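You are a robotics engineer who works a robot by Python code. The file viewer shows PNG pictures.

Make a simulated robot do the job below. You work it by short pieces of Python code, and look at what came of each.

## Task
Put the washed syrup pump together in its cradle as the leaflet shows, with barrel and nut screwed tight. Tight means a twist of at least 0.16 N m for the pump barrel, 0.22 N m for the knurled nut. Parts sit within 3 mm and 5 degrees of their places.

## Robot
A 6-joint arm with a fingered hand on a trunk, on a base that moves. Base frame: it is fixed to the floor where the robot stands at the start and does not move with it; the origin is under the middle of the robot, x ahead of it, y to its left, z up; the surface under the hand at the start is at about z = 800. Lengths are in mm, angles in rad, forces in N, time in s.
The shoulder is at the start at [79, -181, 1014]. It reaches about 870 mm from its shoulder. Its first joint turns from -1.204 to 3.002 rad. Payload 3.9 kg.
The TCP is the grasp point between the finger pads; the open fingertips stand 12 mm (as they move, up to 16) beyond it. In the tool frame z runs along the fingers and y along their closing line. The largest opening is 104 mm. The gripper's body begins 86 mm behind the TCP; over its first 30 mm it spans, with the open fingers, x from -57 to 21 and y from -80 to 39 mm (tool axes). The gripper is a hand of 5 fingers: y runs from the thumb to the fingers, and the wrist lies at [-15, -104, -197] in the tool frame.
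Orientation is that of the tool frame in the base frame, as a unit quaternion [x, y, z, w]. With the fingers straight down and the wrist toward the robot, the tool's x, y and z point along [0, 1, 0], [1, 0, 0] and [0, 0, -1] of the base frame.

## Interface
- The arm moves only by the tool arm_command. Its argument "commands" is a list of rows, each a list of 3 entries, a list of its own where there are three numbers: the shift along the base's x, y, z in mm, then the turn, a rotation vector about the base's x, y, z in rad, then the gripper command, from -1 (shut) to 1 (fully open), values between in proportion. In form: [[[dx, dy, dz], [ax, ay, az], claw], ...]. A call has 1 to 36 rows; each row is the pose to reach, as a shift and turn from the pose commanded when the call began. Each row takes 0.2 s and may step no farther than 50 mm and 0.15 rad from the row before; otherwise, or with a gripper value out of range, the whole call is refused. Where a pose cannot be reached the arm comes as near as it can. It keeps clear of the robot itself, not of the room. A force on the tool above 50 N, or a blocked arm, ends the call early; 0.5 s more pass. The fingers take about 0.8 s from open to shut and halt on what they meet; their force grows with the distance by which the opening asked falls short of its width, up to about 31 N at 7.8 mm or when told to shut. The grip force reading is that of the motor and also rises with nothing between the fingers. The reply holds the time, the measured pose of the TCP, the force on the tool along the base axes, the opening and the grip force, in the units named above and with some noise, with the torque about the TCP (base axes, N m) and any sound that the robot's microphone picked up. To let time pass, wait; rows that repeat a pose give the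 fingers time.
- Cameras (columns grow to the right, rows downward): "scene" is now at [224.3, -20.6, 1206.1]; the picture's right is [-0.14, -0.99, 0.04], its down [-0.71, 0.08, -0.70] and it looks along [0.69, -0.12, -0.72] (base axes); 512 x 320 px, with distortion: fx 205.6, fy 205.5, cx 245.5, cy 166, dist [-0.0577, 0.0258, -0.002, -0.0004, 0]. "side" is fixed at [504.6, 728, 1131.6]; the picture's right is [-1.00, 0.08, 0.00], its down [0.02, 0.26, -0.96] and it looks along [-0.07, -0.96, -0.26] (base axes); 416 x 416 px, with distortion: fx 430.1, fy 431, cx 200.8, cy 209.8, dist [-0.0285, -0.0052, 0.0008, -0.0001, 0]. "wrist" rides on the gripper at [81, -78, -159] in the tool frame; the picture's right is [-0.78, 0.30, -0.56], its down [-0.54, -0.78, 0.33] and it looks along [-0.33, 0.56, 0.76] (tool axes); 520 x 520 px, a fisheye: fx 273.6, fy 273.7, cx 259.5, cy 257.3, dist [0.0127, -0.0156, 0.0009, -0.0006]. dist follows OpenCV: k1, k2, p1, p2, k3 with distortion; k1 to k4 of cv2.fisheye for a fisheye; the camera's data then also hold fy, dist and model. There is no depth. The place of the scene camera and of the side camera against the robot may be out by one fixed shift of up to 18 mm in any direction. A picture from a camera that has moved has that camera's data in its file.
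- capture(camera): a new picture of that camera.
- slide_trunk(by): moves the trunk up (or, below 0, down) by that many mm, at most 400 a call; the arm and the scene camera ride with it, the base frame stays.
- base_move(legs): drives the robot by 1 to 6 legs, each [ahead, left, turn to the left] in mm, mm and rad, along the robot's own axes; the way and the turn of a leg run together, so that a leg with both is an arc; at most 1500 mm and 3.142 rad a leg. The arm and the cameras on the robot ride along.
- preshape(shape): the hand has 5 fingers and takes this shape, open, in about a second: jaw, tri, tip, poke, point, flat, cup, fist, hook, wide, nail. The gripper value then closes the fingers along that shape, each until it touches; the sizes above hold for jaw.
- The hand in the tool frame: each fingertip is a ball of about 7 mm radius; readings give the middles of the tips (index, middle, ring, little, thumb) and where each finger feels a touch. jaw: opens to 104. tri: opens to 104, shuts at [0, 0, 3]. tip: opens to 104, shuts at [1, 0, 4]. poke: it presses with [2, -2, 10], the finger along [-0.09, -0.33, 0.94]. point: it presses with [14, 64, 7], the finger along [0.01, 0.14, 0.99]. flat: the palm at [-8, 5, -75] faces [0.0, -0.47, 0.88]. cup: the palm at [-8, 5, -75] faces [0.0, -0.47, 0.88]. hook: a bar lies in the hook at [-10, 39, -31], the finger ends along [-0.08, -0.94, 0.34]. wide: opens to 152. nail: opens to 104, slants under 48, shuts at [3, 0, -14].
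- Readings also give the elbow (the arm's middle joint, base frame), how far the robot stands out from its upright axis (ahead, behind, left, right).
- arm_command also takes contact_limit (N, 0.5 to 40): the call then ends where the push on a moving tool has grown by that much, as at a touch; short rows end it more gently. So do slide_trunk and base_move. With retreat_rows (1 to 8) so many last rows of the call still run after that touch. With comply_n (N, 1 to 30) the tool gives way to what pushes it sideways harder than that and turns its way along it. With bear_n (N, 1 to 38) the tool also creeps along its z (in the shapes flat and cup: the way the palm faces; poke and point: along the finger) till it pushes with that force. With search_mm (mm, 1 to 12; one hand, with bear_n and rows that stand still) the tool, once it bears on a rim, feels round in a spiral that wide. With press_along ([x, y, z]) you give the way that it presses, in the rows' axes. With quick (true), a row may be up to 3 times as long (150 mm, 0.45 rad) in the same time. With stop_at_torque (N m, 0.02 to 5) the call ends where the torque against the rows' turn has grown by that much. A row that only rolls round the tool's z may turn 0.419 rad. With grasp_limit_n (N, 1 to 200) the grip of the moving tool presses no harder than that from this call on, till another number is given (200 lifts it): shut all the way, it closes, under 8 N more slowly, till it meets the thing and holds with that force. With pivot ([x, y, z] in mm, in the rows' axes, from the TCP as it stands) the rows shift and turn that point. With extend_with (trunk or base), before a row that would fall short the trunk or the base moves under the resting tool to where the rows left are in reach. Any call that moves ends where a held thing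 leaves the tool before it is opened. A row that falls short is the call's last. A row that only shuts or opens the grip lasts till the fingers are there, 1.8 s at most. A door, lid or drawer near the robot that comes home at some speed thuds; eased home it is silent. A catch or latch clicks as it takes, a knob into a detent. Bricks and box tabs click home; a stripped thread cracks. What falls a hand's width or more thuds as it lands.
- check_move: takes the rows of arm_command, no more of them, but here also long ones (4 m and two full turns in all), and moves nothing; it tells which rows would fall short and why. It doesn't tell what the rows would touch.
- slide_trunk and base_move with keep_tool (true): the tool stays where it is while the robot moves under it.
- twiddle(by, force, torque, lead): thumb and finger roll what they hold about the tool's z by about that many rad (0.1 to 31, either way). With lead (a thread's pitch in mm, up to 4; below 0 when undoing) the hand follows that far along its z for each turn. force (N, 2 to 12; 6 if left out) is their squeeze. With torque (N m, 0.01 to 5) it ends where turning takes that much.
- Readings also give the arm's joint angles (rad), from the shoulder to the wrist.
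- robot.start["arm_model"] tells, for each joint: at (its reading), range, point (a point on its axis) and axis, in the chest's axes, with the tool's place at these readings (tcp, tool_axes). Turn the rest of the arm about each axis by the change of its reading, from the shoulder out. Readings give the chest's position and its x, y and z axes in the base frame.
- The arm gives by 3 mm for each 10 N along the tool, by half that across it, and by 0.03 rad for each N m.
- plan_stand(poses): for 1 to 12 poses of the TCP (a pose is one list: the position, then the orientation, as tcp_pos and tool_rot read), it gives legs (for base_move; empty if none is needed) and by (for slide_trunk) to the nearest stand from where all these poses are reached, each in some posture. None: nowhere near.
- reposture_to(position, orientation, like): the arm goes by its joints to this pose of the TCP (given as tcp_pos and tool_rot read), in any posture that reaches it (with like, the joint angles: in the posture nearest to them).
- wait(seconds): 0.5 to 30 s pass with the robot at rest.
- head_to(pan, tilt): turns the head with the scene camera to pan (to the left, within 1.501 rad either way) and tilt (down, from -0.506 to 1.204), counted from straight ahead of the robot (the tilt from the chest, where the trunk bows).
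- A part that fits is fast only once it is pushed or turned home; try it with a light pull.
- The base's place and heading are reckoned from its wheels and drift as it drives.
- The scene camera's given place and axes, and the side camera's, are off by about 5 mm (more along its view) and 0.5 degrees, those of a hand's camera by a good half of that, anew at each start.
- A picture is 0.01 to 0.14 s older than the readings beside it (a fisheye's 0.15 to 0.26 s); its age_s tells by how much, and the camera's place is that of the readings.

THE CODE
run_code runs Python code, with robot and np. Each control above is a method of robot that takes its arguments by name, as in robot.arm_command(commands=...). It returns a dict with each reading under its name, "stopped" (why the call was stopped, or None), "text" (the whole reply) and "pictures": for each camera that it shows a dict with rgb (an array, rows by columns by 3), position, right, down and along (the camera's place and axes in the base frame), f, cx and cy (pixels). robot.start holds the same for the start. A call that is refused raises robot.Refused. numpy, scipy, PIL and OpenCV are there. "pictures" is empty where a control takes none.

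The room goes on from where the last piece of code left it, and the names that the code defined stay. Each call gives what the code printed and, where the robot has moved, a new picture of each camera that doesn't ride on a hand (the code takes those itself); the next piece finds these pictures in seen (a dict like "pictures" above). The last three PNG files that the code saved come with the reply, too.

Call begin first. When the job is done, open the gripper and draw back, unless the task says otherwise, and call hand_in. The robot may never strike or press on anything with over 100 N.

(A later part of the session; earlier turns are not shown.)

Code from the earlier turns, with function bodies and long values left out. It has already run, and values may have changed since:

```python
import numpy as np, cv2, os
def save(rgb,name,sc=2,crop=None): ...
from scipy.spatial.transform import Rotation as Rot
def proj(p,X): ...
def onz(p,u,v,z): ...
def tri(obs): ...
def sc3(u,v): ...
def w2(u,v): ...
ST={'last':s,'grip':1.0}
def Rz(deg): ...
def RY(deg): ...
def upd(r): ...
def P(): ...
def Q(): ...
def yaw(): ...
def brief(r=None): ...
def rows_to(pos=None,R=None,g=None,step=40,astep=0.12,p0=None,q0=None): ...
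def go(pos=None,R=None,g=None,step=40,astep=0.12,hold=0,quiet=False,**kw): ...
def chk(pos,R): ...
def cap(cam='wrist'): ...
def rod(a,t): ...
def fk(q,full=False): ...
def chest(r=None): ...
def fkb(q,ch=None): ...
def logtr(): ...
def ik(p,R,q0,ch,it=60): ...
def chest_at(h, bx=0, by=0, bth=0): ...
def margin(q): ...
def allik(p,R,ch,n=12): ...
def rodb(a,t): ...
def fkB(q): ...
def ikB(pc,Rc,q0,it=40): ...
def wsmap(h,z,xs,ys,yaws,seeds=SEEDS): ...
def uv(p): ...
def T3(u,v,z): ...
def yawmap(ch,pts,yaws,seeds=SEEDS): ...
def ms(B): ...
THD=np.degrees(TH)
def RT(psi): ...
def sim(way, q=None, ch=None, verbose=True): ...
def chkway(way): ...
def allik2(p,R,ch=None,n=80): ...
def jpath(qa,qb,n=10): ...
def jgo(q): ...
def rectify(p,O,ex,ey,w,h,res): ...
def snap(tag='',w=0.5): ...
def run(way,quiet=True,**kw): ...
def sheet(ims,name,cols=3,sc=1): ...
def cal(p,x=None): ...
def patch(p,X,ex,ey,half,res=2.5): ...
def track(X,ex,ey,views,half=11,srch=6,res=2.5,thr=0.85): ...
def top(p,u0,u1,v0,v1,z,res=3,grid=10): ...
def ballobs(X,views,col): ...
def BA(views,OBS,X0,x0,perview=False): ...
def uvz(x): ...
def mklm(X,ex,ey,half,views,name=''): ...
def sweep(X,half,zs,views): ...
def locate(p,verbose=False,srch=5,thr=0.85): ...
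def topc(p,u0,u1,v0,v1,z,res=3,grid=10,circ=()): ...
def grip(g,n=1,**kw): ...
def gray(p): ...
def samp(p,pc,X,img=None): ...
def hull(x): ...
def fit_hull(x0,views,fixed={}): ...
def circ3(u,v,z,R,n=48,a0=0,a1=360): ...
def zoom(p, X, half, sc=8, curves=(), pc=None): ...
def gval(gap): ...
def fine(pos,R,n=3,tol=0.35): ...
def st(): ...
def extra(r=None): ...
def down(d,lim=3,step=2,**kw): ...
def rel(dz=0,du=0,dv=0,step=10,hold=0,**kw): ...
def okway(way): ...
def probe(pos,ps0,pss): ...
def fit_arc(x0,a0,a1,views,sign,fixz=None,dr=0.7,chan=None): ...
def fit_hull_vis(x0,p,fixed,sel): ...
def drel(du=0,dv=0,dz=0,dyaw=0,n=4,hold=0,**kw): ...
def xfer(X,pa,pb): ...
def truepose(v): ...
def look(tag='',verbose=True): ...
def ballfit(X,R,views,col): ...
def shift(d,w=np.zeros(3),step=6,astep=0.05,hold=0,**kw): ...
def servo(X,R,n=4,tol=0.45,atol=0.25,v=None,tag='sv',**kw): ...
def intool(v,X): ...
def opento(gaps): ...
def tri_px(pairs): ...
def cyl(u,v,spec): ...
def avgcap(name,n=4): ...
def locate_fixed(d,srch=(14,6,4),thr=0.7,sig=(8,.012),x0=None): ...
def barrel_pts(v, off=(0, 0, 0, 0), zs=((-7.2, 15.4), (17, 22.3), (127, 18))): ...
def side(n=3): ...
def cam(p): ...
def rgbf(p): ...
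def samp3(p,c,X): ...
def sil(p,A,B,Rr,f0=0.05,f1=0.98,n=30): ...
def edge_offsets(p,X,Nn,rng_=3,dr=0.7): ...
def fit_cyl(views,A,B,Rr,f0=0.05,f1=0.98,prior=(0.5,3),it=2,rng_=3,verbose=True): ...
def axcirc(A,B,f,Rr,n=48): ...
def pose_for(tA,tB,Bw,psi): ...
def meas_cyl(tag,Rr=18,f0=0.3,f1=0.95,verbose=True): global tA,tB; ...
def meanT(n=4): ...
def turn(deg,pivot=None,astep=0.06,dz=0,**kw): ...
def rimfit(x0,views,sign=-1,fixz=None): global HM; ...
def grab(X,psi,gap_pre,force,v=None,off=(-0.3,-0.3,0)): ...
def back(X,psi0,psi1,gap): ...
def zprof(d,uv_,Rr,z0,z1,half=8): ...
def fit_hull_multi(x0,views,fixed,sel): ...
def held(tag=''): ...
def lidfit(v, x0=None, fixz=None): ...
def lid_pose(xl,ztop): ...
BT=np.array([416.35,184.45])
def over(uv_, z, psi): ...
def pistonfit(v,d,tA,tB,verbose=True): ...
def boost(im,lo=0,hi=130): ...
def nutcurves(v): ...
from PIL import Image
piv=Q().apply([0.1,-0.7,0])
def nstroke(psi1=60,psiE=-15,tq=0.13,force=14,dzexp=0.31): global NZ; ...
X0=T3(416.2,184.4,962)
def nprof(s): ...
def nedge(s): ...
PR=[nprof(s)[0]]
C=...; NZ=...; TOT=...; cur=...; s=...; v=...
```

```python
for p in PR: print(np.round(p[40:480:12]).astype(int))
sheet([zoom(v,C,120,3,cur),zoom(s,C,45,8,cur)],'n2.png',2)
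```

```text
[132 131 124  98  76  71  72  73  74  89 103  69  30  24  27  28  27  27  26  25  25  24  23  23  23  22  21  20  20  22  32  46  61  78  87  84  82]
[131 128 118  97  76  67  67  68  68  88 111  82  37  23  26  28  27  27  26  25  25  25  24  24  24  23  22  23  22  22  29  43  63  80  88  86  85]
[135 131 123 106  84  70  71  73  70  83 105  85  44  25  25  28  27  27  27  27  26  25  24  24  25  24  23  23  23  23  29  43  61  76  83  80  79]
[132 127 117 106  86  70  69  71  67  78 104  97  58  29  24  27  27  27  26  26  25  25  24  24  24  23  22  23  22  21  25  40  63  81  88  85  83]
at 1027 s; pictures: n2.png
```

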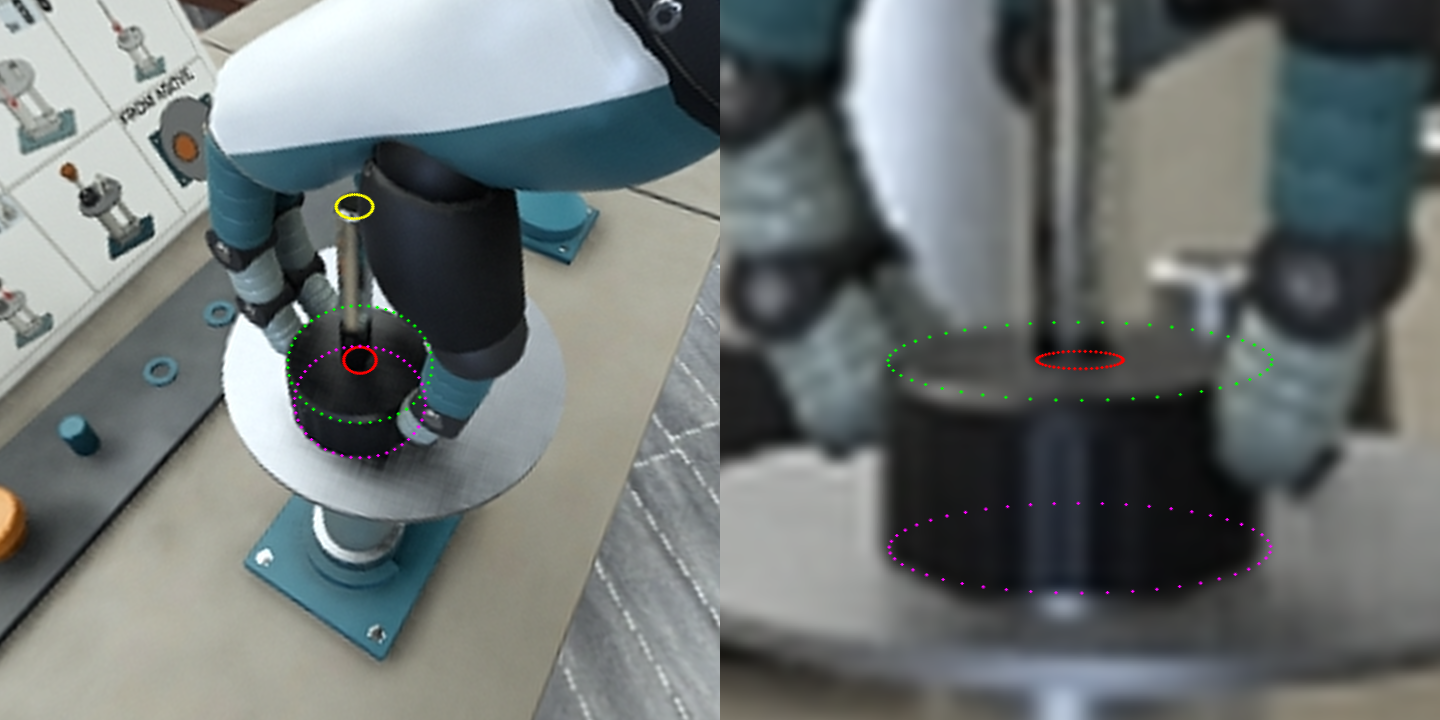

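```python
def ntop(p):
    i=120+np.argmax(p[120:260]); 
    while p[i]>62: i+=1
    return (i-1+(p[i-1]-62)/(p[i-1]-p[i]))/10
print([round(ntop(p),2) for p in PR]); E0=ntop(PR[0]); 
def nutz(s): return 975.9-(ntop(nprof(s)[0])-E0)/0.98
NZ=nutz(s); print(NZ)
for k in range(4):
    r=nstroke(); TOT+=60-(yaw()-THD)
    s=side(3); PR.append(nprof(s)[0]); NZ=nutz(s); print('total',round(TOT),'nut top',round(NZ,2))
    if r['stopped']: break
v=look('n3'); C,cur=nutcurves(v)
sheet([zoom(v,C,120,3,cur),zoom(s,C,45,8,cur)],'n2.png',2)
```

```text
[np.float64(17.36), np.float64(17.67), np.float64(17.84), np.float64(18.28)]
974.9611047358427
servo 2 n 10 err [0.83 0.07 0.51] rot [-0.12  0.1  -0.04] F [-0.   0.  -0.1]
uvz [416.3 185.  972.5] psi 60.2 tilt [0.1 0.1] F [-0.5 -0.2  0.3] T [ 0.02 -0.03 -0.03] gap 39.9 gf 14.1 stop None
uvz [416.1 185.7 972.3] psi -14.9 tilt [0.1 0.2] F [1.1 1.7 2.4] T [-0.02 -0.02  0.03] gap 39.5 gf 14.0 stop None
T [-0.003 -0.038  0.03 ] F [1.  1.2 2.9]
total 409 nut top 974.72
servo 2 n 10 err [0.   0.16 0.16] rot [-0.15 -0.02 -0.05] F [-0.1 -0.3  0.4]
uvz [417.2 184.8 972.6] psi 59.9 tilt [-0.1 -0.2] F [ 0.1 -0.3  0. ] T [-0.01  0.04 -0.01] gap 39.7 gf 14.1 stop None
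uvz [415.9 184.  972.1] psi -15.0 tilt [-0.2  0.1] F [ 0.8 -1.7  2.4] T [ 0.02 -0.05  0.05] gap 38.3 gf 14.2 stop None
T [ 0.037 -0.014 -0.025] F [ 0.8 -1.1  2. ]
total 484 nut top 974.28
servo 2 n 10 err [-0.17  0.42  1.06] rot [-0.21 -0.16 -0.06] F [-0.  -0.1  0.1]
uvz [415.9 185.3 973.2] psi 59.9 tilt [ 0.1 -0.2] F [-0.5 -0.1 -0. ] T [-0.03 -0.02 -0.05] gap 39.5 gf 13.8 stop None
uvz [416.9 185.  971.5] psi -14.9 tilt [-0.3 -0.2] F [0.5 0.1 1.4] T [ 0.01 -0.01  0.01] gap 38.7 gf 14.8 stop None
T [ 0.008 -0.008  0.04 ] F [-0.   0.7  1.5]
total 559 nut top 974.1
servo 2 n 10 err [ 0.02 -0.14  0.03] rot [-0.09 -0.04 -0.24] F [-0.1 -0.2  0.2]
uvz [416.7 185.5 971.2] psi 59.8 tilt [-0.2 -0.2] F [ 0.1 -0.5 -0. ] T [-0.01 -0.03 -0.02] gap 39.6 gf 14.5 stop None
uvz [415.6 184.7 971.2] psi -15.4 tilt [-0.2  0.1] F [ 0.5 -3.4  2.6] T [-0.02 -0.07  0.02] gap 39.1 gf 14.3 stop None
T [-0.048 -0.075  0.015] F [ 0.8 -3.   2.9]
total 634 nut top 973.79
n3 n 52 true uvz [415.41 184.71 971.28] psi -15.37 tilt [-0.24  0.17] read [415.6 184.7 971.2] F [ 0.8 -3.5  2.4]
nut top [414.77 184.98 973.79]
at 1103 s; pictures: scene, side, n2.png
```

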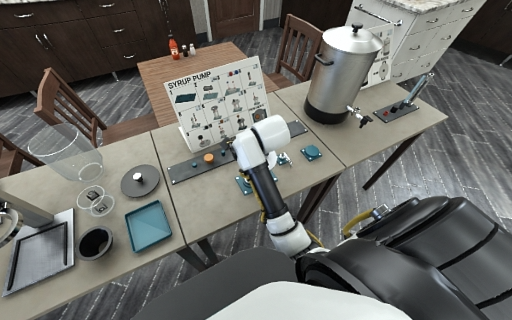

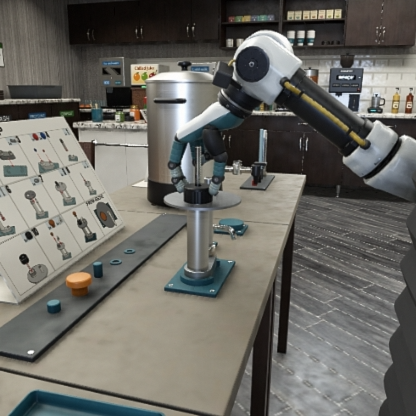

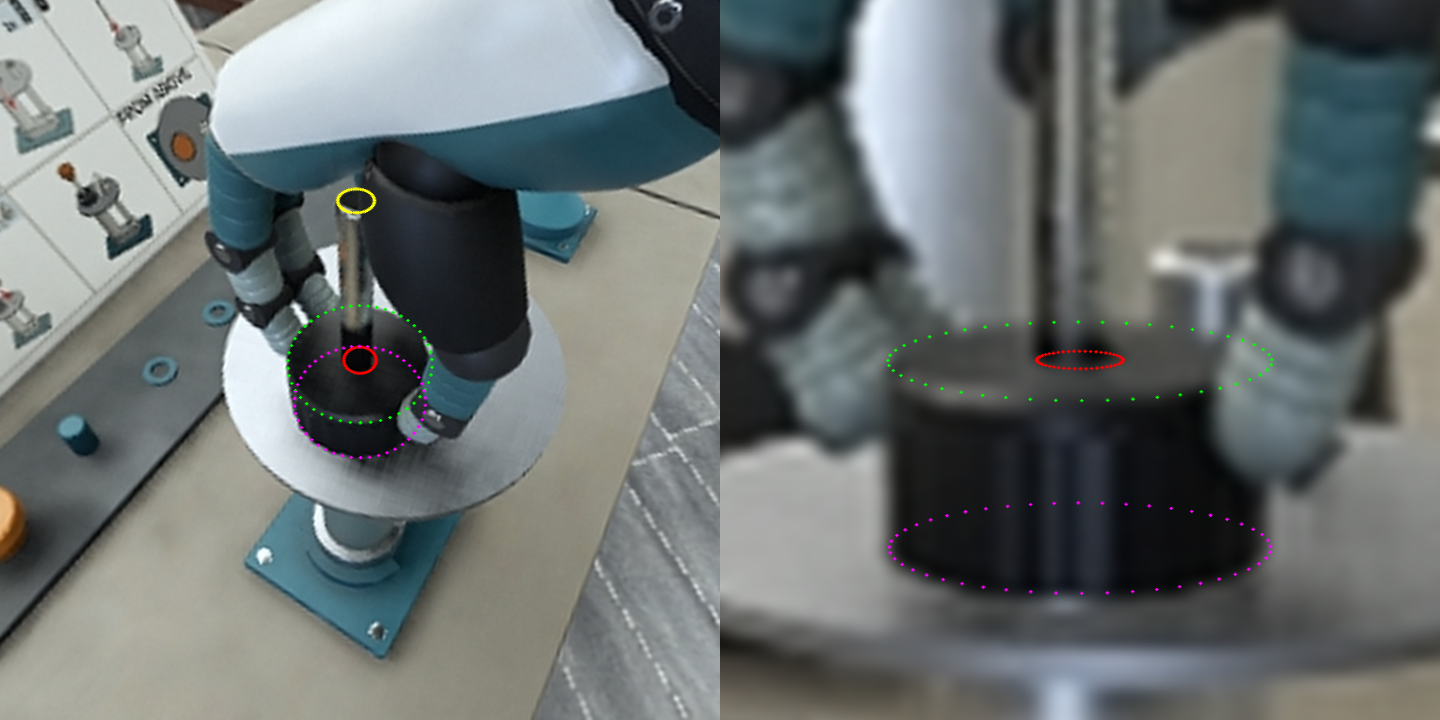

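```python
for k in range(4):
    r=nstroke(); TOT+=60-(yaw()-THD)
    s=side(3); PR.append(nprof(s)[0]); NZ=nutz(s); print('total',round(TOT),'nut top',round(NZ,2))
    if r['stopped']: break
v=look('n3'); C,cur=nutcurves(v)
sheet([zoom(v,C,120,3,cur),zoom(s,C,45,8,cur)],'n2.png',2)
```

```text
servo 2 n 10 err [ 0.33 -0.03  0.21] rot [ 0.06 -0.41 -0.02] F [-0.2 -0.1 -0. ]
uvz [417.  183.6 970.5] psi 59.9 tilt [ 0.3 -0. ] F [-0.4 -0.3 -0.2] T [-0.   -0.02 -0.06] gap 39.9 gf 14.0 stop None
uvz [415.9 185.1 970.5] psi -15.1 tilt [ 0.1 -0.4] F [-2.  -1.   3.1] T [-0.02 -0.02  0.02] gap 39.9 gf 14.1 stop None
T [ 0.01  -0.013  0.06 ] F [-1.  -0.2  2.9]
total 709 nut top 973.52
servo 2 n 10 err [ 0.49 -0.95 -0.07] rot [-0.08  0.24  0.41] F [ 0.6 -0.2 -0.3]
uvz [417.  184.1 970.2] psi 60.4 tilt [-0.2 -0.1] F [-0.1 -0.1  0.2] T [ 0.02 -0.02  0.  ] gap 40.5 gf 14.0 stop None
uvz [415.3 183.  968.8] psi -14.8 tilt [-0.   0.5] F [-1.   0.7  1.5] T [ 0.04 -0.04  0.06] gap 40.1 gf 13.6 stop None
T [0.025 0.003 0.035] F [-1.8 -0.   1.7]
total 784 nut top 973.08
servo 1 n 10 err [ 0.06 -0.54 -0.18] rot [0.07 0.16 0.01] F [0.1 0.1 0.6]
uvz [416.6 185.1 970.3] psi 59.9 tilt [-0.3  0. ] F [-0.1  0.2 -0.2] T [-0.03 -0.04 -0.02] gap 40.6 gf 14.0 stop None
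uvz [417.1 184.2 969.7] psi -15.1 tilt [-0.4 -0.1] F [-0.7  1.7  2.8] T [ 0.01 -0.08  0.01] gap 39.3 gf 14.1 stop None
T [-0.004 -0.081  0.045] F [-0.9  2.4  3.7]
total 859 nut top 972.81
servo 2 n 9 err [ 0.01  0.07 -0.28] rot [ 0.06  0.29 -0.21] F [ 0.3  0.3 -0.3]
uvz [417.9 185.  969.6] psi 59.8 tilt [-0.4 -0.1] F [ 0.5 -0.7 -0.2] T [-0.01 -0.   -0.01] gap 40.3 gf 14.3 stop None
uvz [416.3 183.3 969. ] psi -15.4 tilt [-0.2  0.3] F [-1.8 -1.3  3.3] T [0.   0.   0.03] gap 39.9 gf 13.6 stop None
T [ 0.015 -0.027  0.04 ] F [-1.2 -0.8  3.5]
total 934 nut top 972.5
n3 n 52 true uvz [415.92 183.74 969.31] psi -15.42 tilt [-0.25  0.34] read [416.3 183.3 969. ] F [-0.9 -1.   3.7]
nut top [415.28 184.01 971.81]
at 1176 s; pictures: scene, side, n2.png
```

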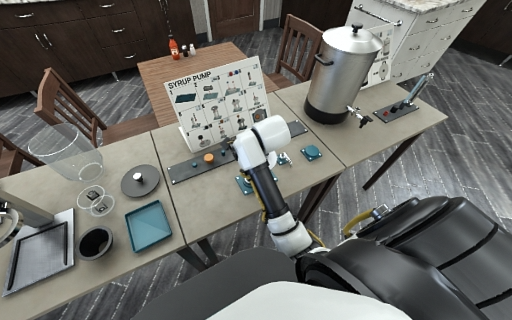

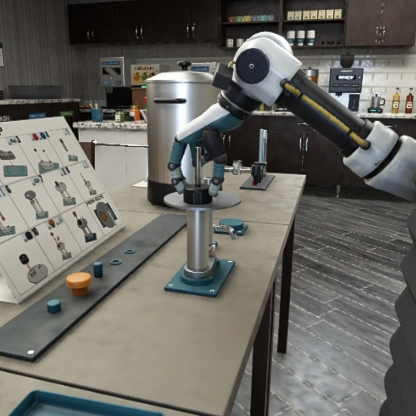

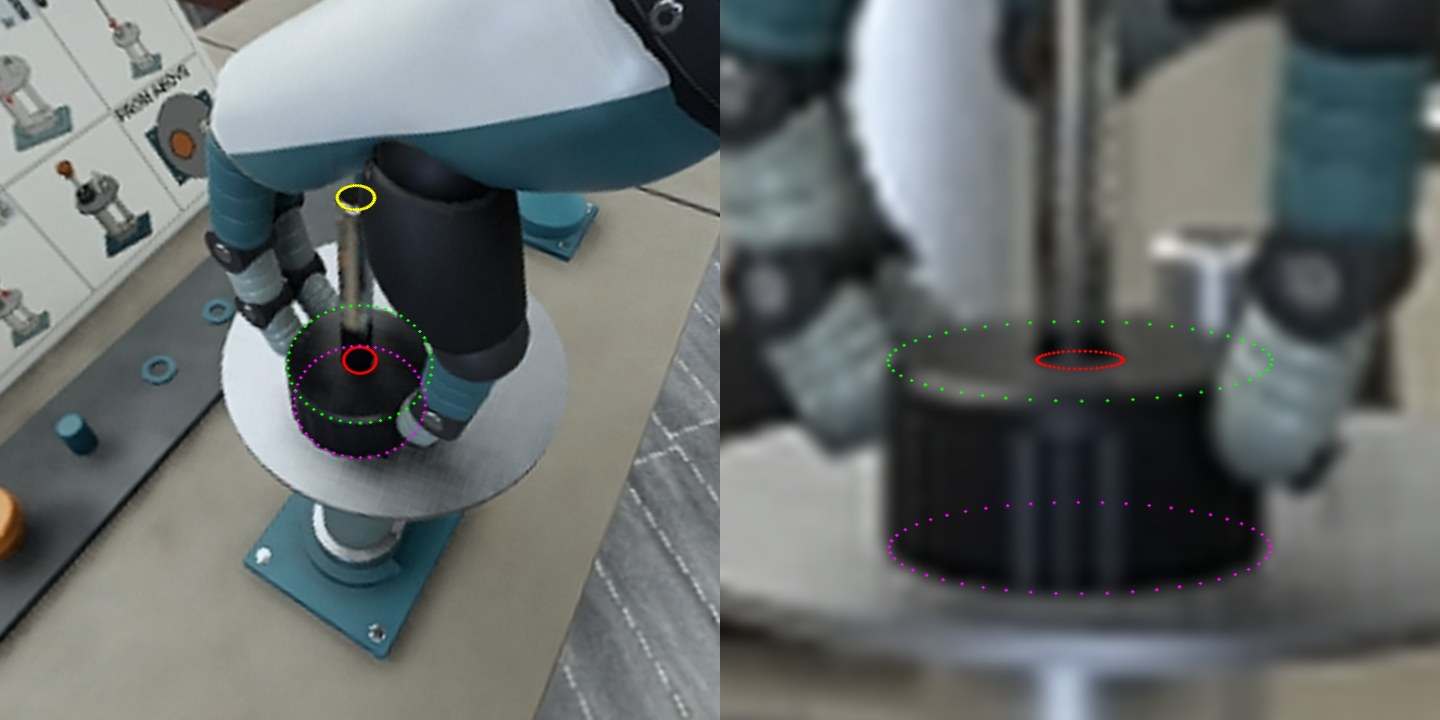

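```python
def nstroke(psi1=60,psiE=-15,tq=0.12,force=14,astep=0.037):
    p0=P().copy(); psi0=yaw()-THD
    grip(gval(54),2)
    run([(p0,RT((psi0+psi1)/2)),(p0,RT(psi1))])
    v=grab(T3(BT[0]-0.1,BT[1]-0.2,NZ-2.3),psi1,48,force,off=(0.1,-0.7,0))
    piv=Q().apply([0.1,-0.7,0])
    r=turn(psiE-psi1,pivot=piv,astep=astep,bear_n=2,stop_at_torque=tq)
    if 'sound' in r['text'] or r['stopped']: extra()
    T,F=meanT(3); print('T',T.round(3),'F',F.round(1))
    return r,T
for k in range(2):
    r,T=nstroke(); TOT+=60-(yaw()-THD)
    s=side(3); PR.append(nprof(s)[0]); NZ=nutz(s); print('total',round(TOT),'nut top',round(NZ,2))
    if r['stopped'] or T[2]>0.08: break
v=look('n3'); C,cur=nutcurves(v)
sheet([zoom(v,C,120,3,cur),zoom(s,C,45,8,cur)],'n2.png',2)
```

```text
servo 2 n 9 err [ 0.    0.31 -0.34] rot [ 0.02 -0.15 -0.14] F [-0.1 -0.3 -0.2]
uvz [416.7 184.6 971.5] psi 59.8 tilt [ 0.1 -0. ] F [-0.8 -0.1 -0.1] T [ 0.04 -0.02  0.02] gap 39.8 gf 14.1 stop None
uvz [416.7 184.1 969.6] psi -15.0 tilt [-0.3  0.2] F [0.4 3.2 1.3] T [0.01 0.01 0.03] gap 40.2 gf 14.3 stop None
T [ 0.    -0.021  0.027] F [0.2 3.9 1.6]
total 1009 nut top 972.38
servo 2 n 10 err [ 0.38 -0.06  0.1 ] rot [-0.04  0.07  0.31] F [-0.2  0.3 -0. ]
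uvz [416.6 184.2 970. ] psi 60.2 tilt [-0.  -0.1] F [-0.  -0.8  0.1] T [-0.01  0.04 -0.03] gap 38.9 gf 13.8 stop None
uvz [417.1 183.1 969. ] psi -14.5 tilt [0.2 0.2] F [-2.2 -0.1  1.1] T [-0.    0.03  0.06] gap 38.8 gf 14.2 stop None
T [-0.002 -0.004  0.047] F [-1.4 -0.   1.1]
total 1084 nut top 972.08
n3 n 53 true uvz [416.36 183.93 969.16] psi -14.58 tilt [ 0.08 -0.09] read [417.  183.  969.1] F [-1.7 -0.2  1. ]
nut top [415.7  184.21 971.66]
at 1217 s; pictures: scene, side, n2.png
```

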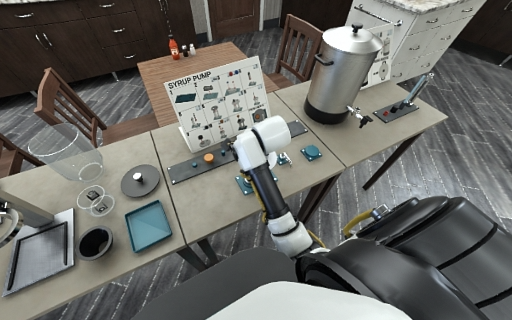

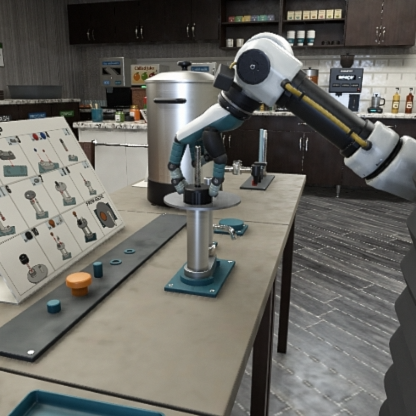

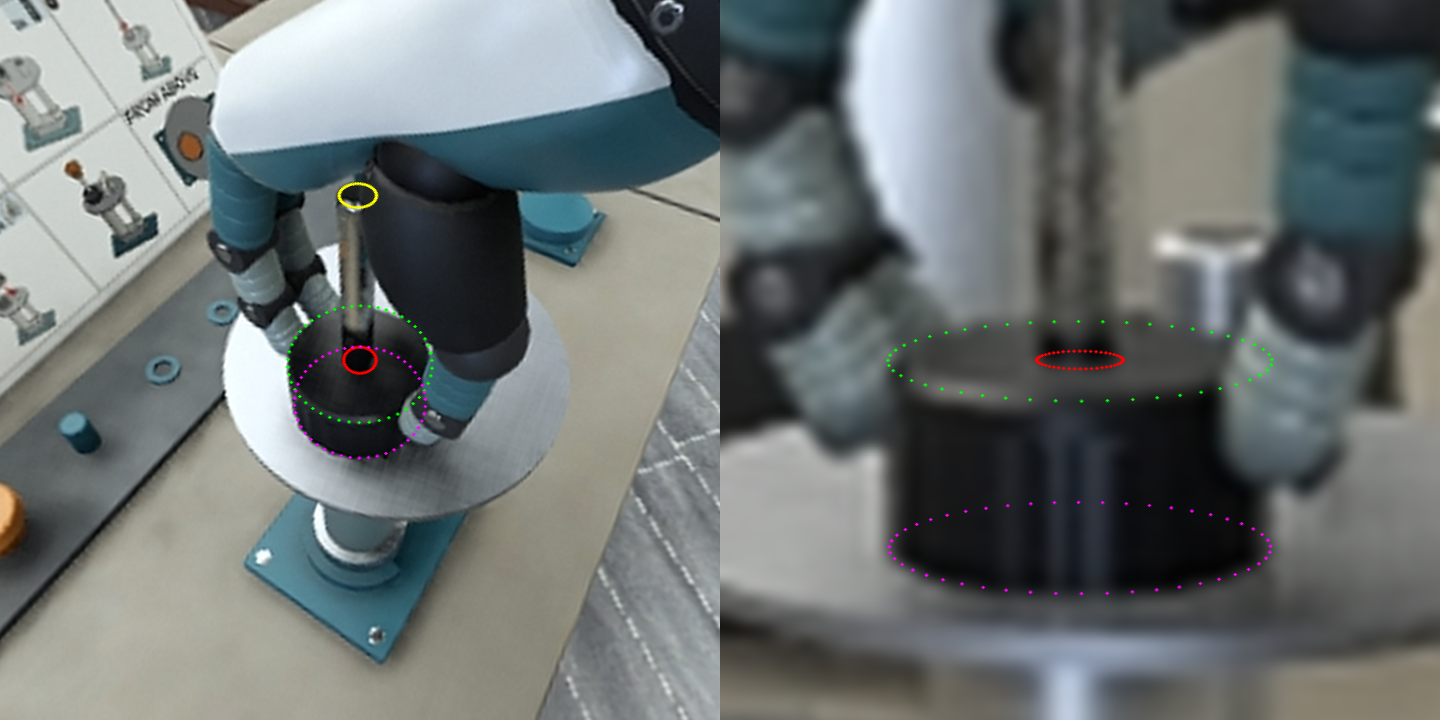

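```python
r,T=nstroke(); TOT+=60-(yaw()-THD)
s=side(3); PR.append(nprof(s)[0]); NZ=nutz(s); print('total',round(TOT),'nut top',round(NZ,2))
v=look('n3'); C,cur=nutcurves(v)
sheet([zoom(v,C,120,3,cur),zoom(s,C,45,8,cur)],'n2.png',2)
```

```text
servo 1 n 10 err [ 0.49  0.02 -0.23] rot [-0.05  0.01  0.17] F [-0.1  0.1 -0.2]
uvz [417.1 184.4 969.9] psi 60.0 tilt [0. 0.] F [-0.6 -0.2  0. ] T [ 0.03  0.04 -0.02] gap 40.0 gf 13.3 stop None
uvz [416.6 184.8 968.8] psi 41.2 tilt [0.  0.1] F [ 0.6 -0.8  1.7] T [-0.01 -0.03  0.1 ] gap 40.0 gf 14.0 stop stopped in row 10: the torque grew by the amount asked; the commanded pose is now the measured one
fingertips: [[9.2, 26.2, 4.2], [-8.3, 25.9, 3.2], [-25.1, -4.5, -64.0], [-37.2, -5.7, -70.3], [1.1, -29.2, 3.3]]
touch: [[7.3, 21.8, 4.4], [-8.5, 21.6, 3.0], -, -, [-0.5, -23.9, 3.5]]
joints allow a turn about the tool's z of: [1.571, -0.873]
stopped in row 10: the torque grew by the amount asked; the commanded pose is now the measured one
T [ 0.024 -0.009  0.077] F [ 0.7 -1.1  1.2]
total 1103 nut top 973.22
n3 n 18 true uvz [416.69 185.21 968.99] psi 41.22 tilt [0.   0.09] read [416.5 185.1 968.9] F [ 0.1 -0.7  1.1]
nut top [416.1  184.82 971.49]
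at 1233 s; pictures: scene, side, n2.png
```

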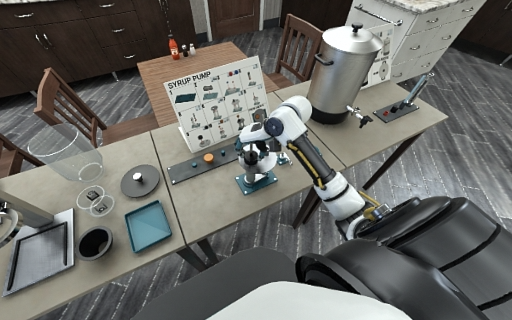

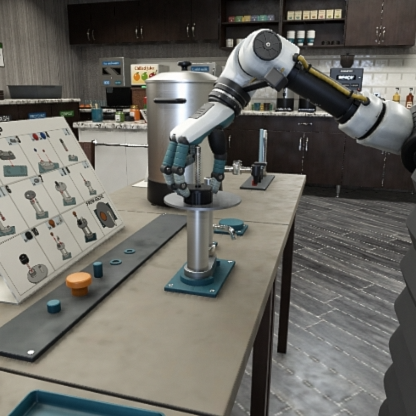

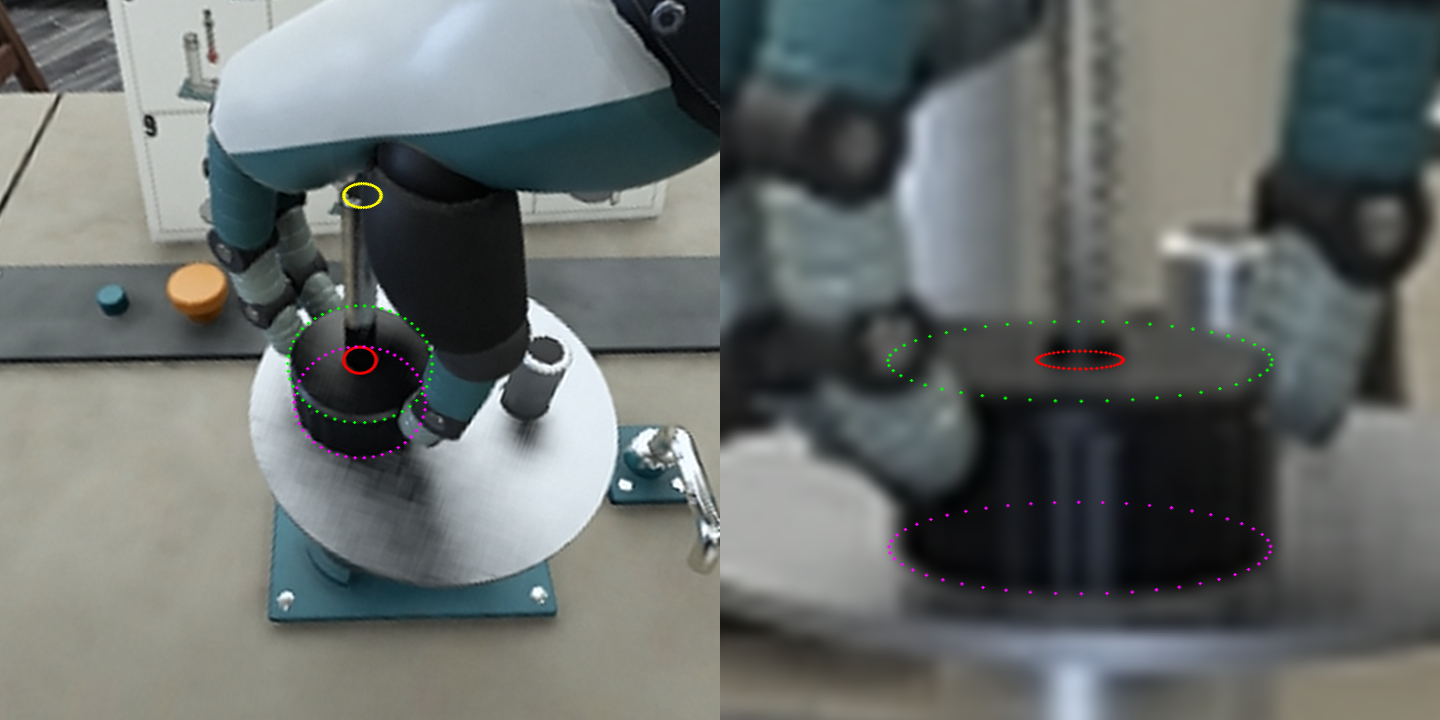

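```python
NZ=971.9
grip(-1,3,grasp_limit_n=22); st()
T,F=meanT(5); print('start',T.round(3),F.round(1))
LOG=[]
for k in range(8):
    r=upd(robot.arm_command(commands=[[[0,0,0],[0,0,np.radians(-1)],-1],[[0,0,0],[0,0,np.radians(-2)],-1]],pivot=[float(x) for x in Q().apply([0.1,-0.7,0])]))
    if 'sound' in r['text'] or r['stopped']: extra()
    T,F=meanT(5); LOG.append((yaw()-THD,T[2])); print('psi %.1f'%(yaw()-THD),T.round(3),F.round(1),ST['last']['fingertips'][0],ST['last']['fingertips'][4])
    if T[2]>0.235: break
```

```text
uvz [416.5 185.1 968.8] psi 41.2 tilt [0.  0.1] F [ 0.6 -0.9  1.5] T [-0.04  0.01  0.02] gap 37.5 gf 22.0 stop None
start [ 0.017 -0.011  0.05 ] [ 0.3 -0.6  1.5]
psi 39.2 [-0.002 -0.011  0.108] [-0.6  0.1  0.9] [9.0, 25.3, 3.6] [0.9, -29.2, 2.5]
psi 37.3 [-0.008 -0.001  0.114] [ 0.6 -0.1  1.3] [9.0, 25.3, 3.6] [0.6, -28.6, 3.4]
psi 35.3 [-0.019  0.017  0.15 ] [-1.2  1.2  0.5] [9.0, 25.3, 3.6] [0.6, -28.6, 3.4]
psi 33.4 [-0.012  0.015  0.174] [-1.1  1.   0.6] [9.0, 25.3, 3.6] [0.9, -29.0, 3.3]
psi 31.5 [0.002 0.03  0.186] [-1.1  0.8  0.6] [9.0, 25.3, 3.6] [0.3, -29.1, 3.3]
psi 29.3 [-0.001  0.021  0.192] [-1.3  1.2  0.5] [9.0, 25.3, 3.6] [0.2, -28.6, 2.7]
psi 27.4 [-0.026  0.019  0.204] [-0.9  0.1  2.8] [9.0, 25.3, 3.6] [0.2, -28.6, 2.7]
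psi 25.4 [-0.018  0.015  0.232] [-0.9  0.9  3. ] [9.0, 25.3, 3.6] [0.2, -28.6, 2.7]
at 1263 s; pictures: scene, side
```

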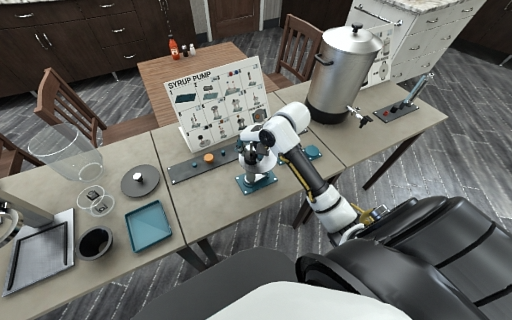

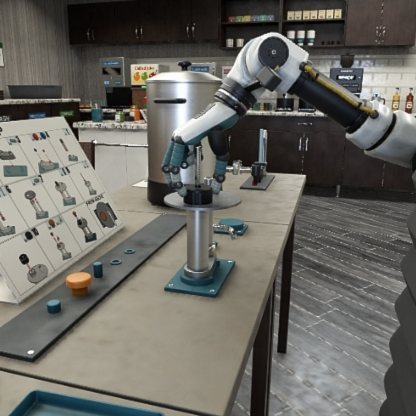

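```python
for k in range(6):
    r=upd(robot.arm_command(commands=[[[0,0,0],[0,0,np.radians(-1)],-1],[[0,0,0],[0,0,np.radians(-2)],-1]],pivot=[float(x) for x in Q().apply([0.1,-0.7,0])]))
    if 'sound' in r['text'] or r['stopped']: extra()
    T,F=meanT(8); LOG.append((yaw()-THD,T[2])); print('psi %.1f'%(yaw()-THD),T.round(3),F.round(1),ST['last']['fingertips'][0],ST['last']['fingertips'][4])
    if T[2]>0.28: break
T,F=meanT(10); print(T.round(3),F.round(1))
v=look('n3'); C,cur=nutcurves(v); s=side(3)
sheet([zoom(v,C,120,3,cur),zoom(s,C,45,8,cur)],'n2.png',2)
```

```text
psi 23.7 [-0.013  0.025  0.242] [-1.3  0.5  3. ] [9.0, 25.3, 3.6] [0.2, -28.6, 2.7]
psi 21.6 [0.027 0.002 0.259] [-1.3  0.7  3. ] [9.0, 25.3, 3.6] [1.6, -29.6, 2.5]
psi 19.7 [0.032 0.008 0.249] [ 0.9 -0.9  1.5] [9.0, 25.3, 3.6] [0.0, -28.9, 2.7]
psi 17.7 [0.011 0.008 0.281] [-0.1 -0.5  2.3] [10.2, 24.9, 3.9] [-0.5, -28.2, 3.1]
[ 0.007 -0.001  0.297] [ 0.2 -0.8  2.6]
n3 n 36 true uvz [417.14 184.75 968.4 ] psi 17.69 tilt [ 0.09 -0.02] read [417.  184.7 968.8] F [ 0.3 -0.7  2.9]
nut top [416.43 184.63 970.9 ]
at 1288 s; pictures: scene, side, n2.png
```

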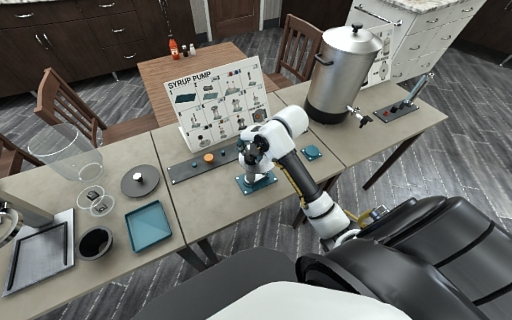

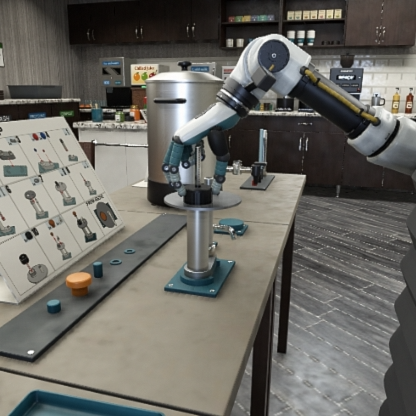

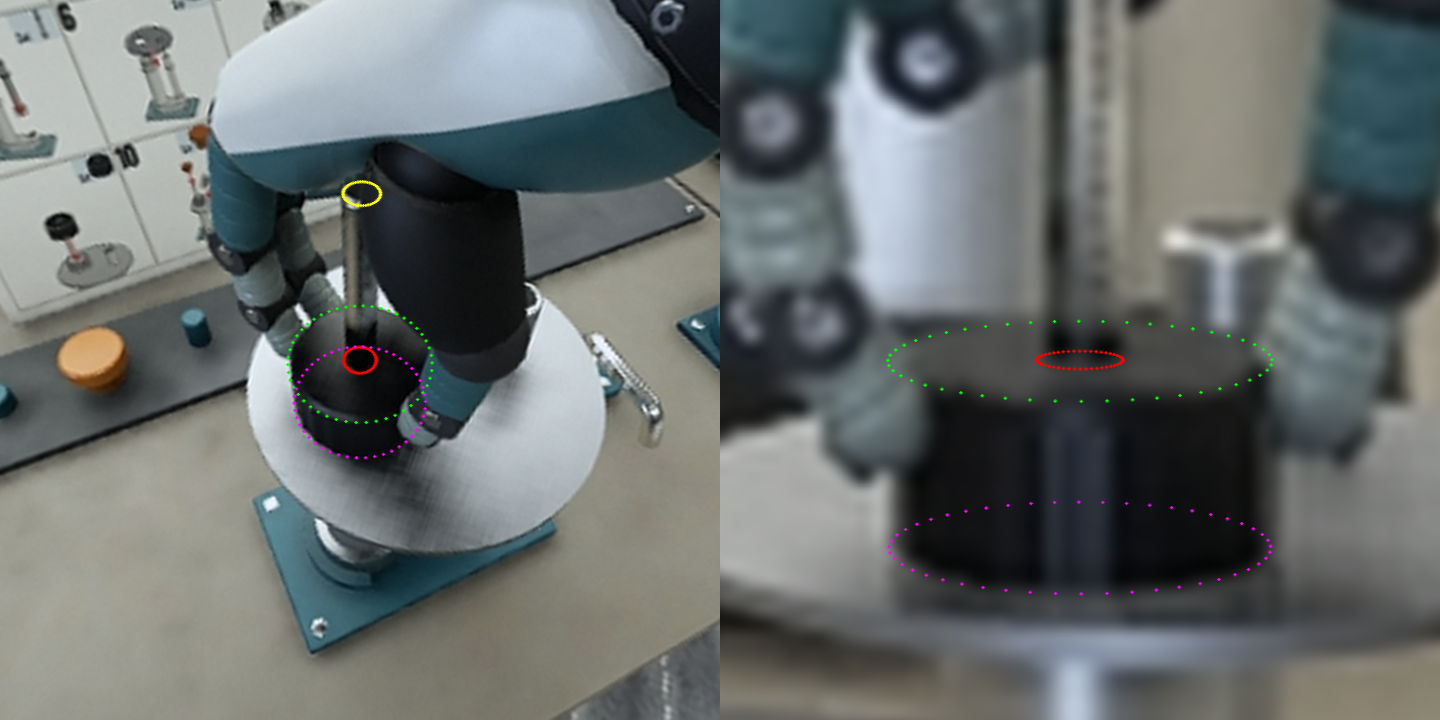

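```python
opento([40,46,56])
T,F=meanT(10); print('unloaded',T.round(3),F.round(1))
r=rel(dz=100,step=8,contact_limit=4); extra()
v=look('n4'); s=side(4)
C=T3(415,170,965)
sheet([zoom(v,C,120,3),zoom(s,C,90,4)],'n2.png',2)
```

```text
uvz [418.5 184.6 967.5] psi 17.1 tilt [-0.1  0.1] F [0.2 0.2 0.8] T [-0.02  0.02  0.02] gap 56.4 gf 0.1 stop None
mean force: [0.27, 0.09, 0.79]
fingertips: [[9.2, 35.2, 4.5], [-8.3, 35.5, 3.6], [-24.4, -6.4, -56.8], [-36.7, -7.2, -62.2], [0.3, -36.4, 3.3]]
joints allow a turn about the tool's z of: [1.222, -1.396]
unloaded [ 0.003 -0.003  0.011] [-0.1 -0.1  0. ]
uvz [ 417.7  184.4 1066.9] psi 17.3 tilt [0. 0.] F [0.3 0.6 0.1] T [ 0.02 -0.   -0.01] gap 56.5 gf 0.0 stop None
fingertips: [[9.2, 35.2, 4.5], [-8.3, 35.5, 3.6], [-25.4, -7.2, -54.3], [-36.1, -8.2, -61.4], [0.3, -36.4, 3.3]]
joints allow a turn about the tool's z of: [1.047, -1.222]
n4 n 23 true uvz [ 416.92  184.39 1067.48] psi 17.14 tilt [ 0.02 -0.02] read [ 417.5  184.3 1066.6] F [ 0.2  0.1 -0.4]
at 1299 s; pictures: scene, side, n2.png
```

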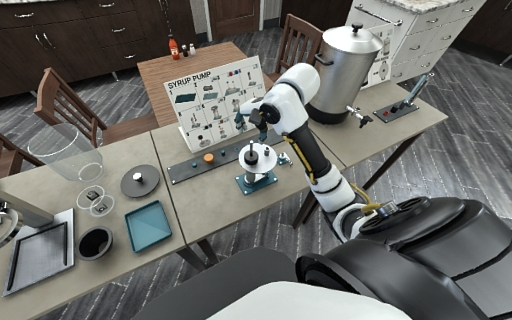

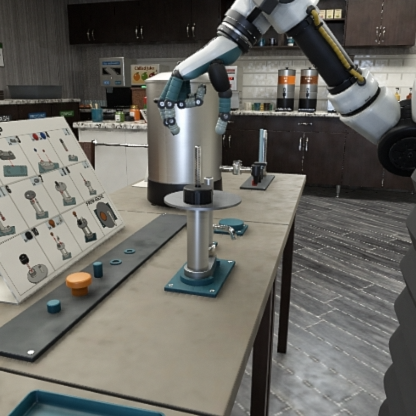

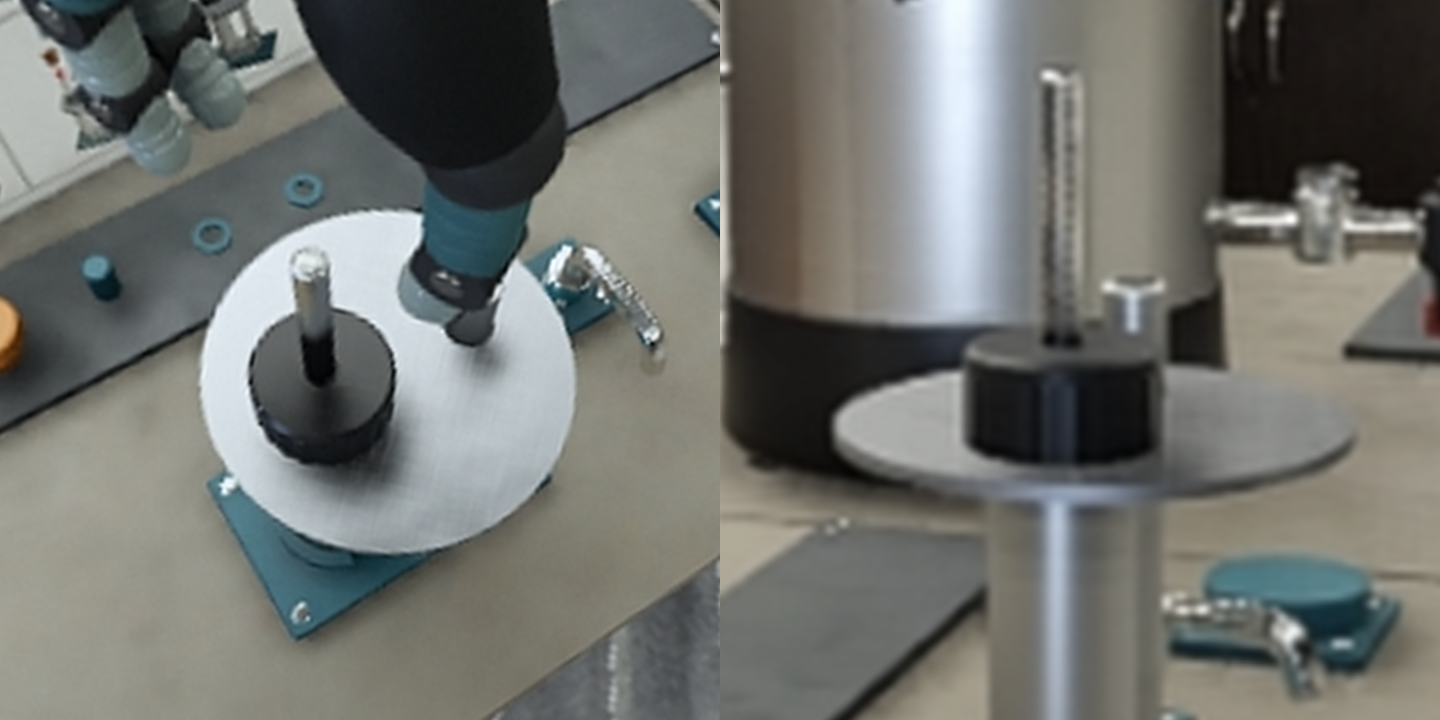

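```python
import os
def links(q):
    c,Cm=chest(); p,R,ax,pt=fk(q,True); return [c+Cm@x for x in pt]+[c+Cm@p]
def segd(a,b,X):
    t=np.clip((X-a)@(b-a)/((b-a)@(b-a)),0,1); return np.linalg.norm(a+t*(b-a)-X)
def clear(way,top=1040,q=None):
    q=np.array(ST['last']['joint angles'] if q is None else q,float); ch=chest(); p0,q0=P(),Q()
    obs=[T3(416.5,184.4,z) for z in np.linspace(950,top,8)]
    for pos,R in way:
        w=(R*q0.inv()).as_rotvec(); n=int(max(1,np.linalg.norm(pos-p0)//25+1,np.linalg.norm(w)//0.1+1)); good=True; mins=np.full(4,1e9)
        for i in range(1,n+1):
            q,ok=ik(p0+(pos-p0)*i/n,(Rot.from_rotvec(w*i/n)*q0).as_matrix(),q,ch,30); good&=ok
            Lk=links(q); segs=[(Lk[2],Lk[3]),(Lk[3],Lk[4]),(Lk[4],Lk[5]),(Lk[5],Lk[6])]
            mins=np.minimum(mins,[min(segd(a,b,X) for X in obs) for a,b in segs])
        print(uvz(pos).round(0),good,'clear',mins.round(0),'elbow',uvz(Lk[2]).round(0),'j6',uvz(Lk[4]).round(0),'j7',uvz(Lk[5]).round(0),'mar %.2f'%margin(q))
        p0,q0=pos,R
print([uvz(x).round(0) for x in links(np.array(ST['last']['joint angles']))])
for ps in (15,30,45,60,75):
    print('psi',ps); clear([(T3(589,290,1067),RT(ps)),(T3(589,290,900),RT(ps)),(T3(589,290,833),RT(ps))])
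```

```text
[array([  -3.,  344., 1335.]), array([  -3.,  275., 1335.]), array([  88.,  118., 1056.]), array([ 171.,  137., 1112.]), array([ 321.,  142., 1266.]), array([ 353.,  152., 1222.]), array([ 416.,  187., 1069.])]
psi 15
[ 589.  290. 1067.] True clear [177. 166. 180.  35.] elbow [ 233.  307. 1103.] j6 [ 492.  248. 1264.] j7 [ 524.  257. 1220.] mar 0.30
[589. 290. 900.] True clear [176.  94. 114. 130.] elbow [ 187.  302. 1064.] j6 [ 492.  248. 1097.] j7 [ 524.  257. 1053.] mar 0.32
[589. 290. 833.] True clear [178.  81.  99. 130.] elbow [ 186.  298. 1063.] j6 [ 492.  249. 1030.] j7 [524. 257. 986.] mar 0.32
psi 30
[ 589.  290. 1067.] True clear [165. 158. 180.  35.] elbow [ 241.  284. 1110.] j6 [ 506.  225. 1264.] j7 [ 535.  241. 1220.] mar 0.33
[589. 290. 900.] True clear [154.  78. 114. 132.] elbow [ 200.  282. 1072.] j6 [ 506.  225. 1097.] j7 [ 535.  241. 1053.] mar 0.37
[589. 290. 833.] True clear [153.  63.  98. 131.] elbow [ 201.  281. 1073.] j6 [ 506.  225. 1030.] j7 [535. 241. 986.] mar 0.38
psi 45
[ 589.  290. 1067.] True clear [155. 150. 180.  35.] elbow [ 252.  265. 1123.] j6 [ 526.  206. 1264.] j7 [ 549.  229. 1220.] mar 0.28
[589. 290. 900.] True clear [132.  70. 125. 141.] elbow [ 218.  266. 1087.] j6 [ 526.  206. 1097.] j7 [ 549.  229. 1053.] mar 0.42
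[589. 290. 833.] True clear [126.  50. 111. 140.] elbow [ 224.  266. 1093.] j6 [ 526.  206. 1030.] j7 [549. 229. 986.] mar 0.42
psi 60
[ 589.  290. 1067.] True clear [149. 147. 181.  35.] elbow [ 267.  252. 1142.] j6 [ 550.  192. 1264.] j7 [ 566.  221. 1220.] mar 0.21
[589. 290. 900.] True clear [115.  72. 145. 155.] elbow [ 242.  256. 1112.] j6 [ 550.  192. 1097.] j7 [ 566.  221. 1053.] mar 0.45
[589. 290. 833.] True clear [106.  52. 133. 154.] elbow [ 259.  257. 1132.] j6 [ 549.  192. 1030.] j7 [566. 221. 986.] mar 0.45
psi 75
[ 589.  290. 1067.] True clear [147. 145. 182.  33.] elbow [ 283.  248. 1169.] j6 [ 576.  185. 1264.] j7 [ 585.  217. 1220.] mar 0.14
[589. 290. 900.] True clear [115.  91. 168. 172.] elbow [ 274.  252. 1153.] j6 [ 576.  185. 1097.] j7 [ 585.  217. 1053.] mar 0.46
[589. 290. 833.] False clear [109.  66. 145. 157.] elbow [ 281.  254. 1163.] j6 [ 561.  187. 1038.] j7 [570. 219. 994.] mar 0.40
at 1299 s; pictures: none, as the robot has not moved
```

```python
for ps in (0,5,10):
    print('psi',ps); clear([(T3(589,290,1067),RT(ps)),(T3(589,290,900),RT(ps)),(T3(589,290,833),RT(ps))])
run([(T3(560,270,1070),RT(15)),(T3(589,290,960),RT(15))],step=25)
v1=look('kn1')
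run([(T3(589,290,890),RT(15))],step=15,contact_limit=6)
v2=look('kn2'); s=side(4)
K0=T3(589,290,826)
sheet([zoom(v1,K0,40,6),zoom(v2,K0,40,6),zoom(s,K0,40,6)],'a.png',3)
save(v1['rgb'],'b.png') if False else Image.fromarray(np.asarray(v1['rgb'])).resize((1040,1040),Image.LANCZOS).save('b.png')
```

```text
psi 0
[ 589.  290. 1067.] True clear [188. 174. 181.  35.] elbow [ 227.  331. 1102.] j6 [ 484.  275. 1264.] j7 [ 518.  275. 1220.] mar 0.22
[589. 290. 900.] True clear [197. 115. 127. 136.] elbow [ 180.  322. 1062.] j6 [ 484.  275. 1097.] j7 [ 518.  275. 1053.] mar 0.25
[589. 290. 833.] True clear [199. 104. 113. 136.] elbow [ 179.  316. 1060.] j6 [ 484.  275. 1030.] j7 [518. 275. 986.] mar 0.27
psi 5
[ 589.  290. 1067.] True clear [184. 171. 180.  35.] elbow [ 229.  324. 1102.] j6 [ 486.  266. 1264.] j7 [ 519.  269. 1220.] mar 0.25
[589. 290. 900.] True clear [190. 108. 122. 134.] elbow [ 182.  315. 1062.] j6 [ 486.  266. 1097.] j7 [ 519.  269. 1053.] mar 0.27
[589. 290. 833.] True clear [193.  96. 107. 133.] elbow [ 181.  310. 1060.] j6 [ 486.  266. 1030.] j7 [519. 269. 986.] mar 0.29
psi 10
[ 589.  290. 1067.] True clear [181. 169. 180.  35.] elbow [ 230.  316. 1102.] j6 [ 489.  257. 1264.] j7 [ 521.  263. 1220.] mar 0.27
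[589. 290. 900.] True clear [183. 101. 117. 132.] elbow [ 184.  308. 1062.] j6 [ 489.  257. 1097.] j7 [ 521.  263. 1053.] mar 0.29
[589. 290. 833.] True clear [186.  88. 102. 131.] elbow [ 183.  304. 1061.] j6 [ 489.  257. 1030.] j7 [521. 263. 986.] mar 0.31
kn1 n 11 true uvz [588.83 289.76 960.97] psi 14.92 tilt [ 0.25 -0.17] read [589.4 289.8 960.4] F [ 0.2  0.4 -0. ]
kn2 n 17 true uvz [586.73 289.35 891.  ] psi 15.02 tilt [ 0.13 -0.14] read [587.6 288.7 890.8] F [-0.4 -0.1  0. ]
at 1307 s; pictures: scene, side, a.png, b.png
```

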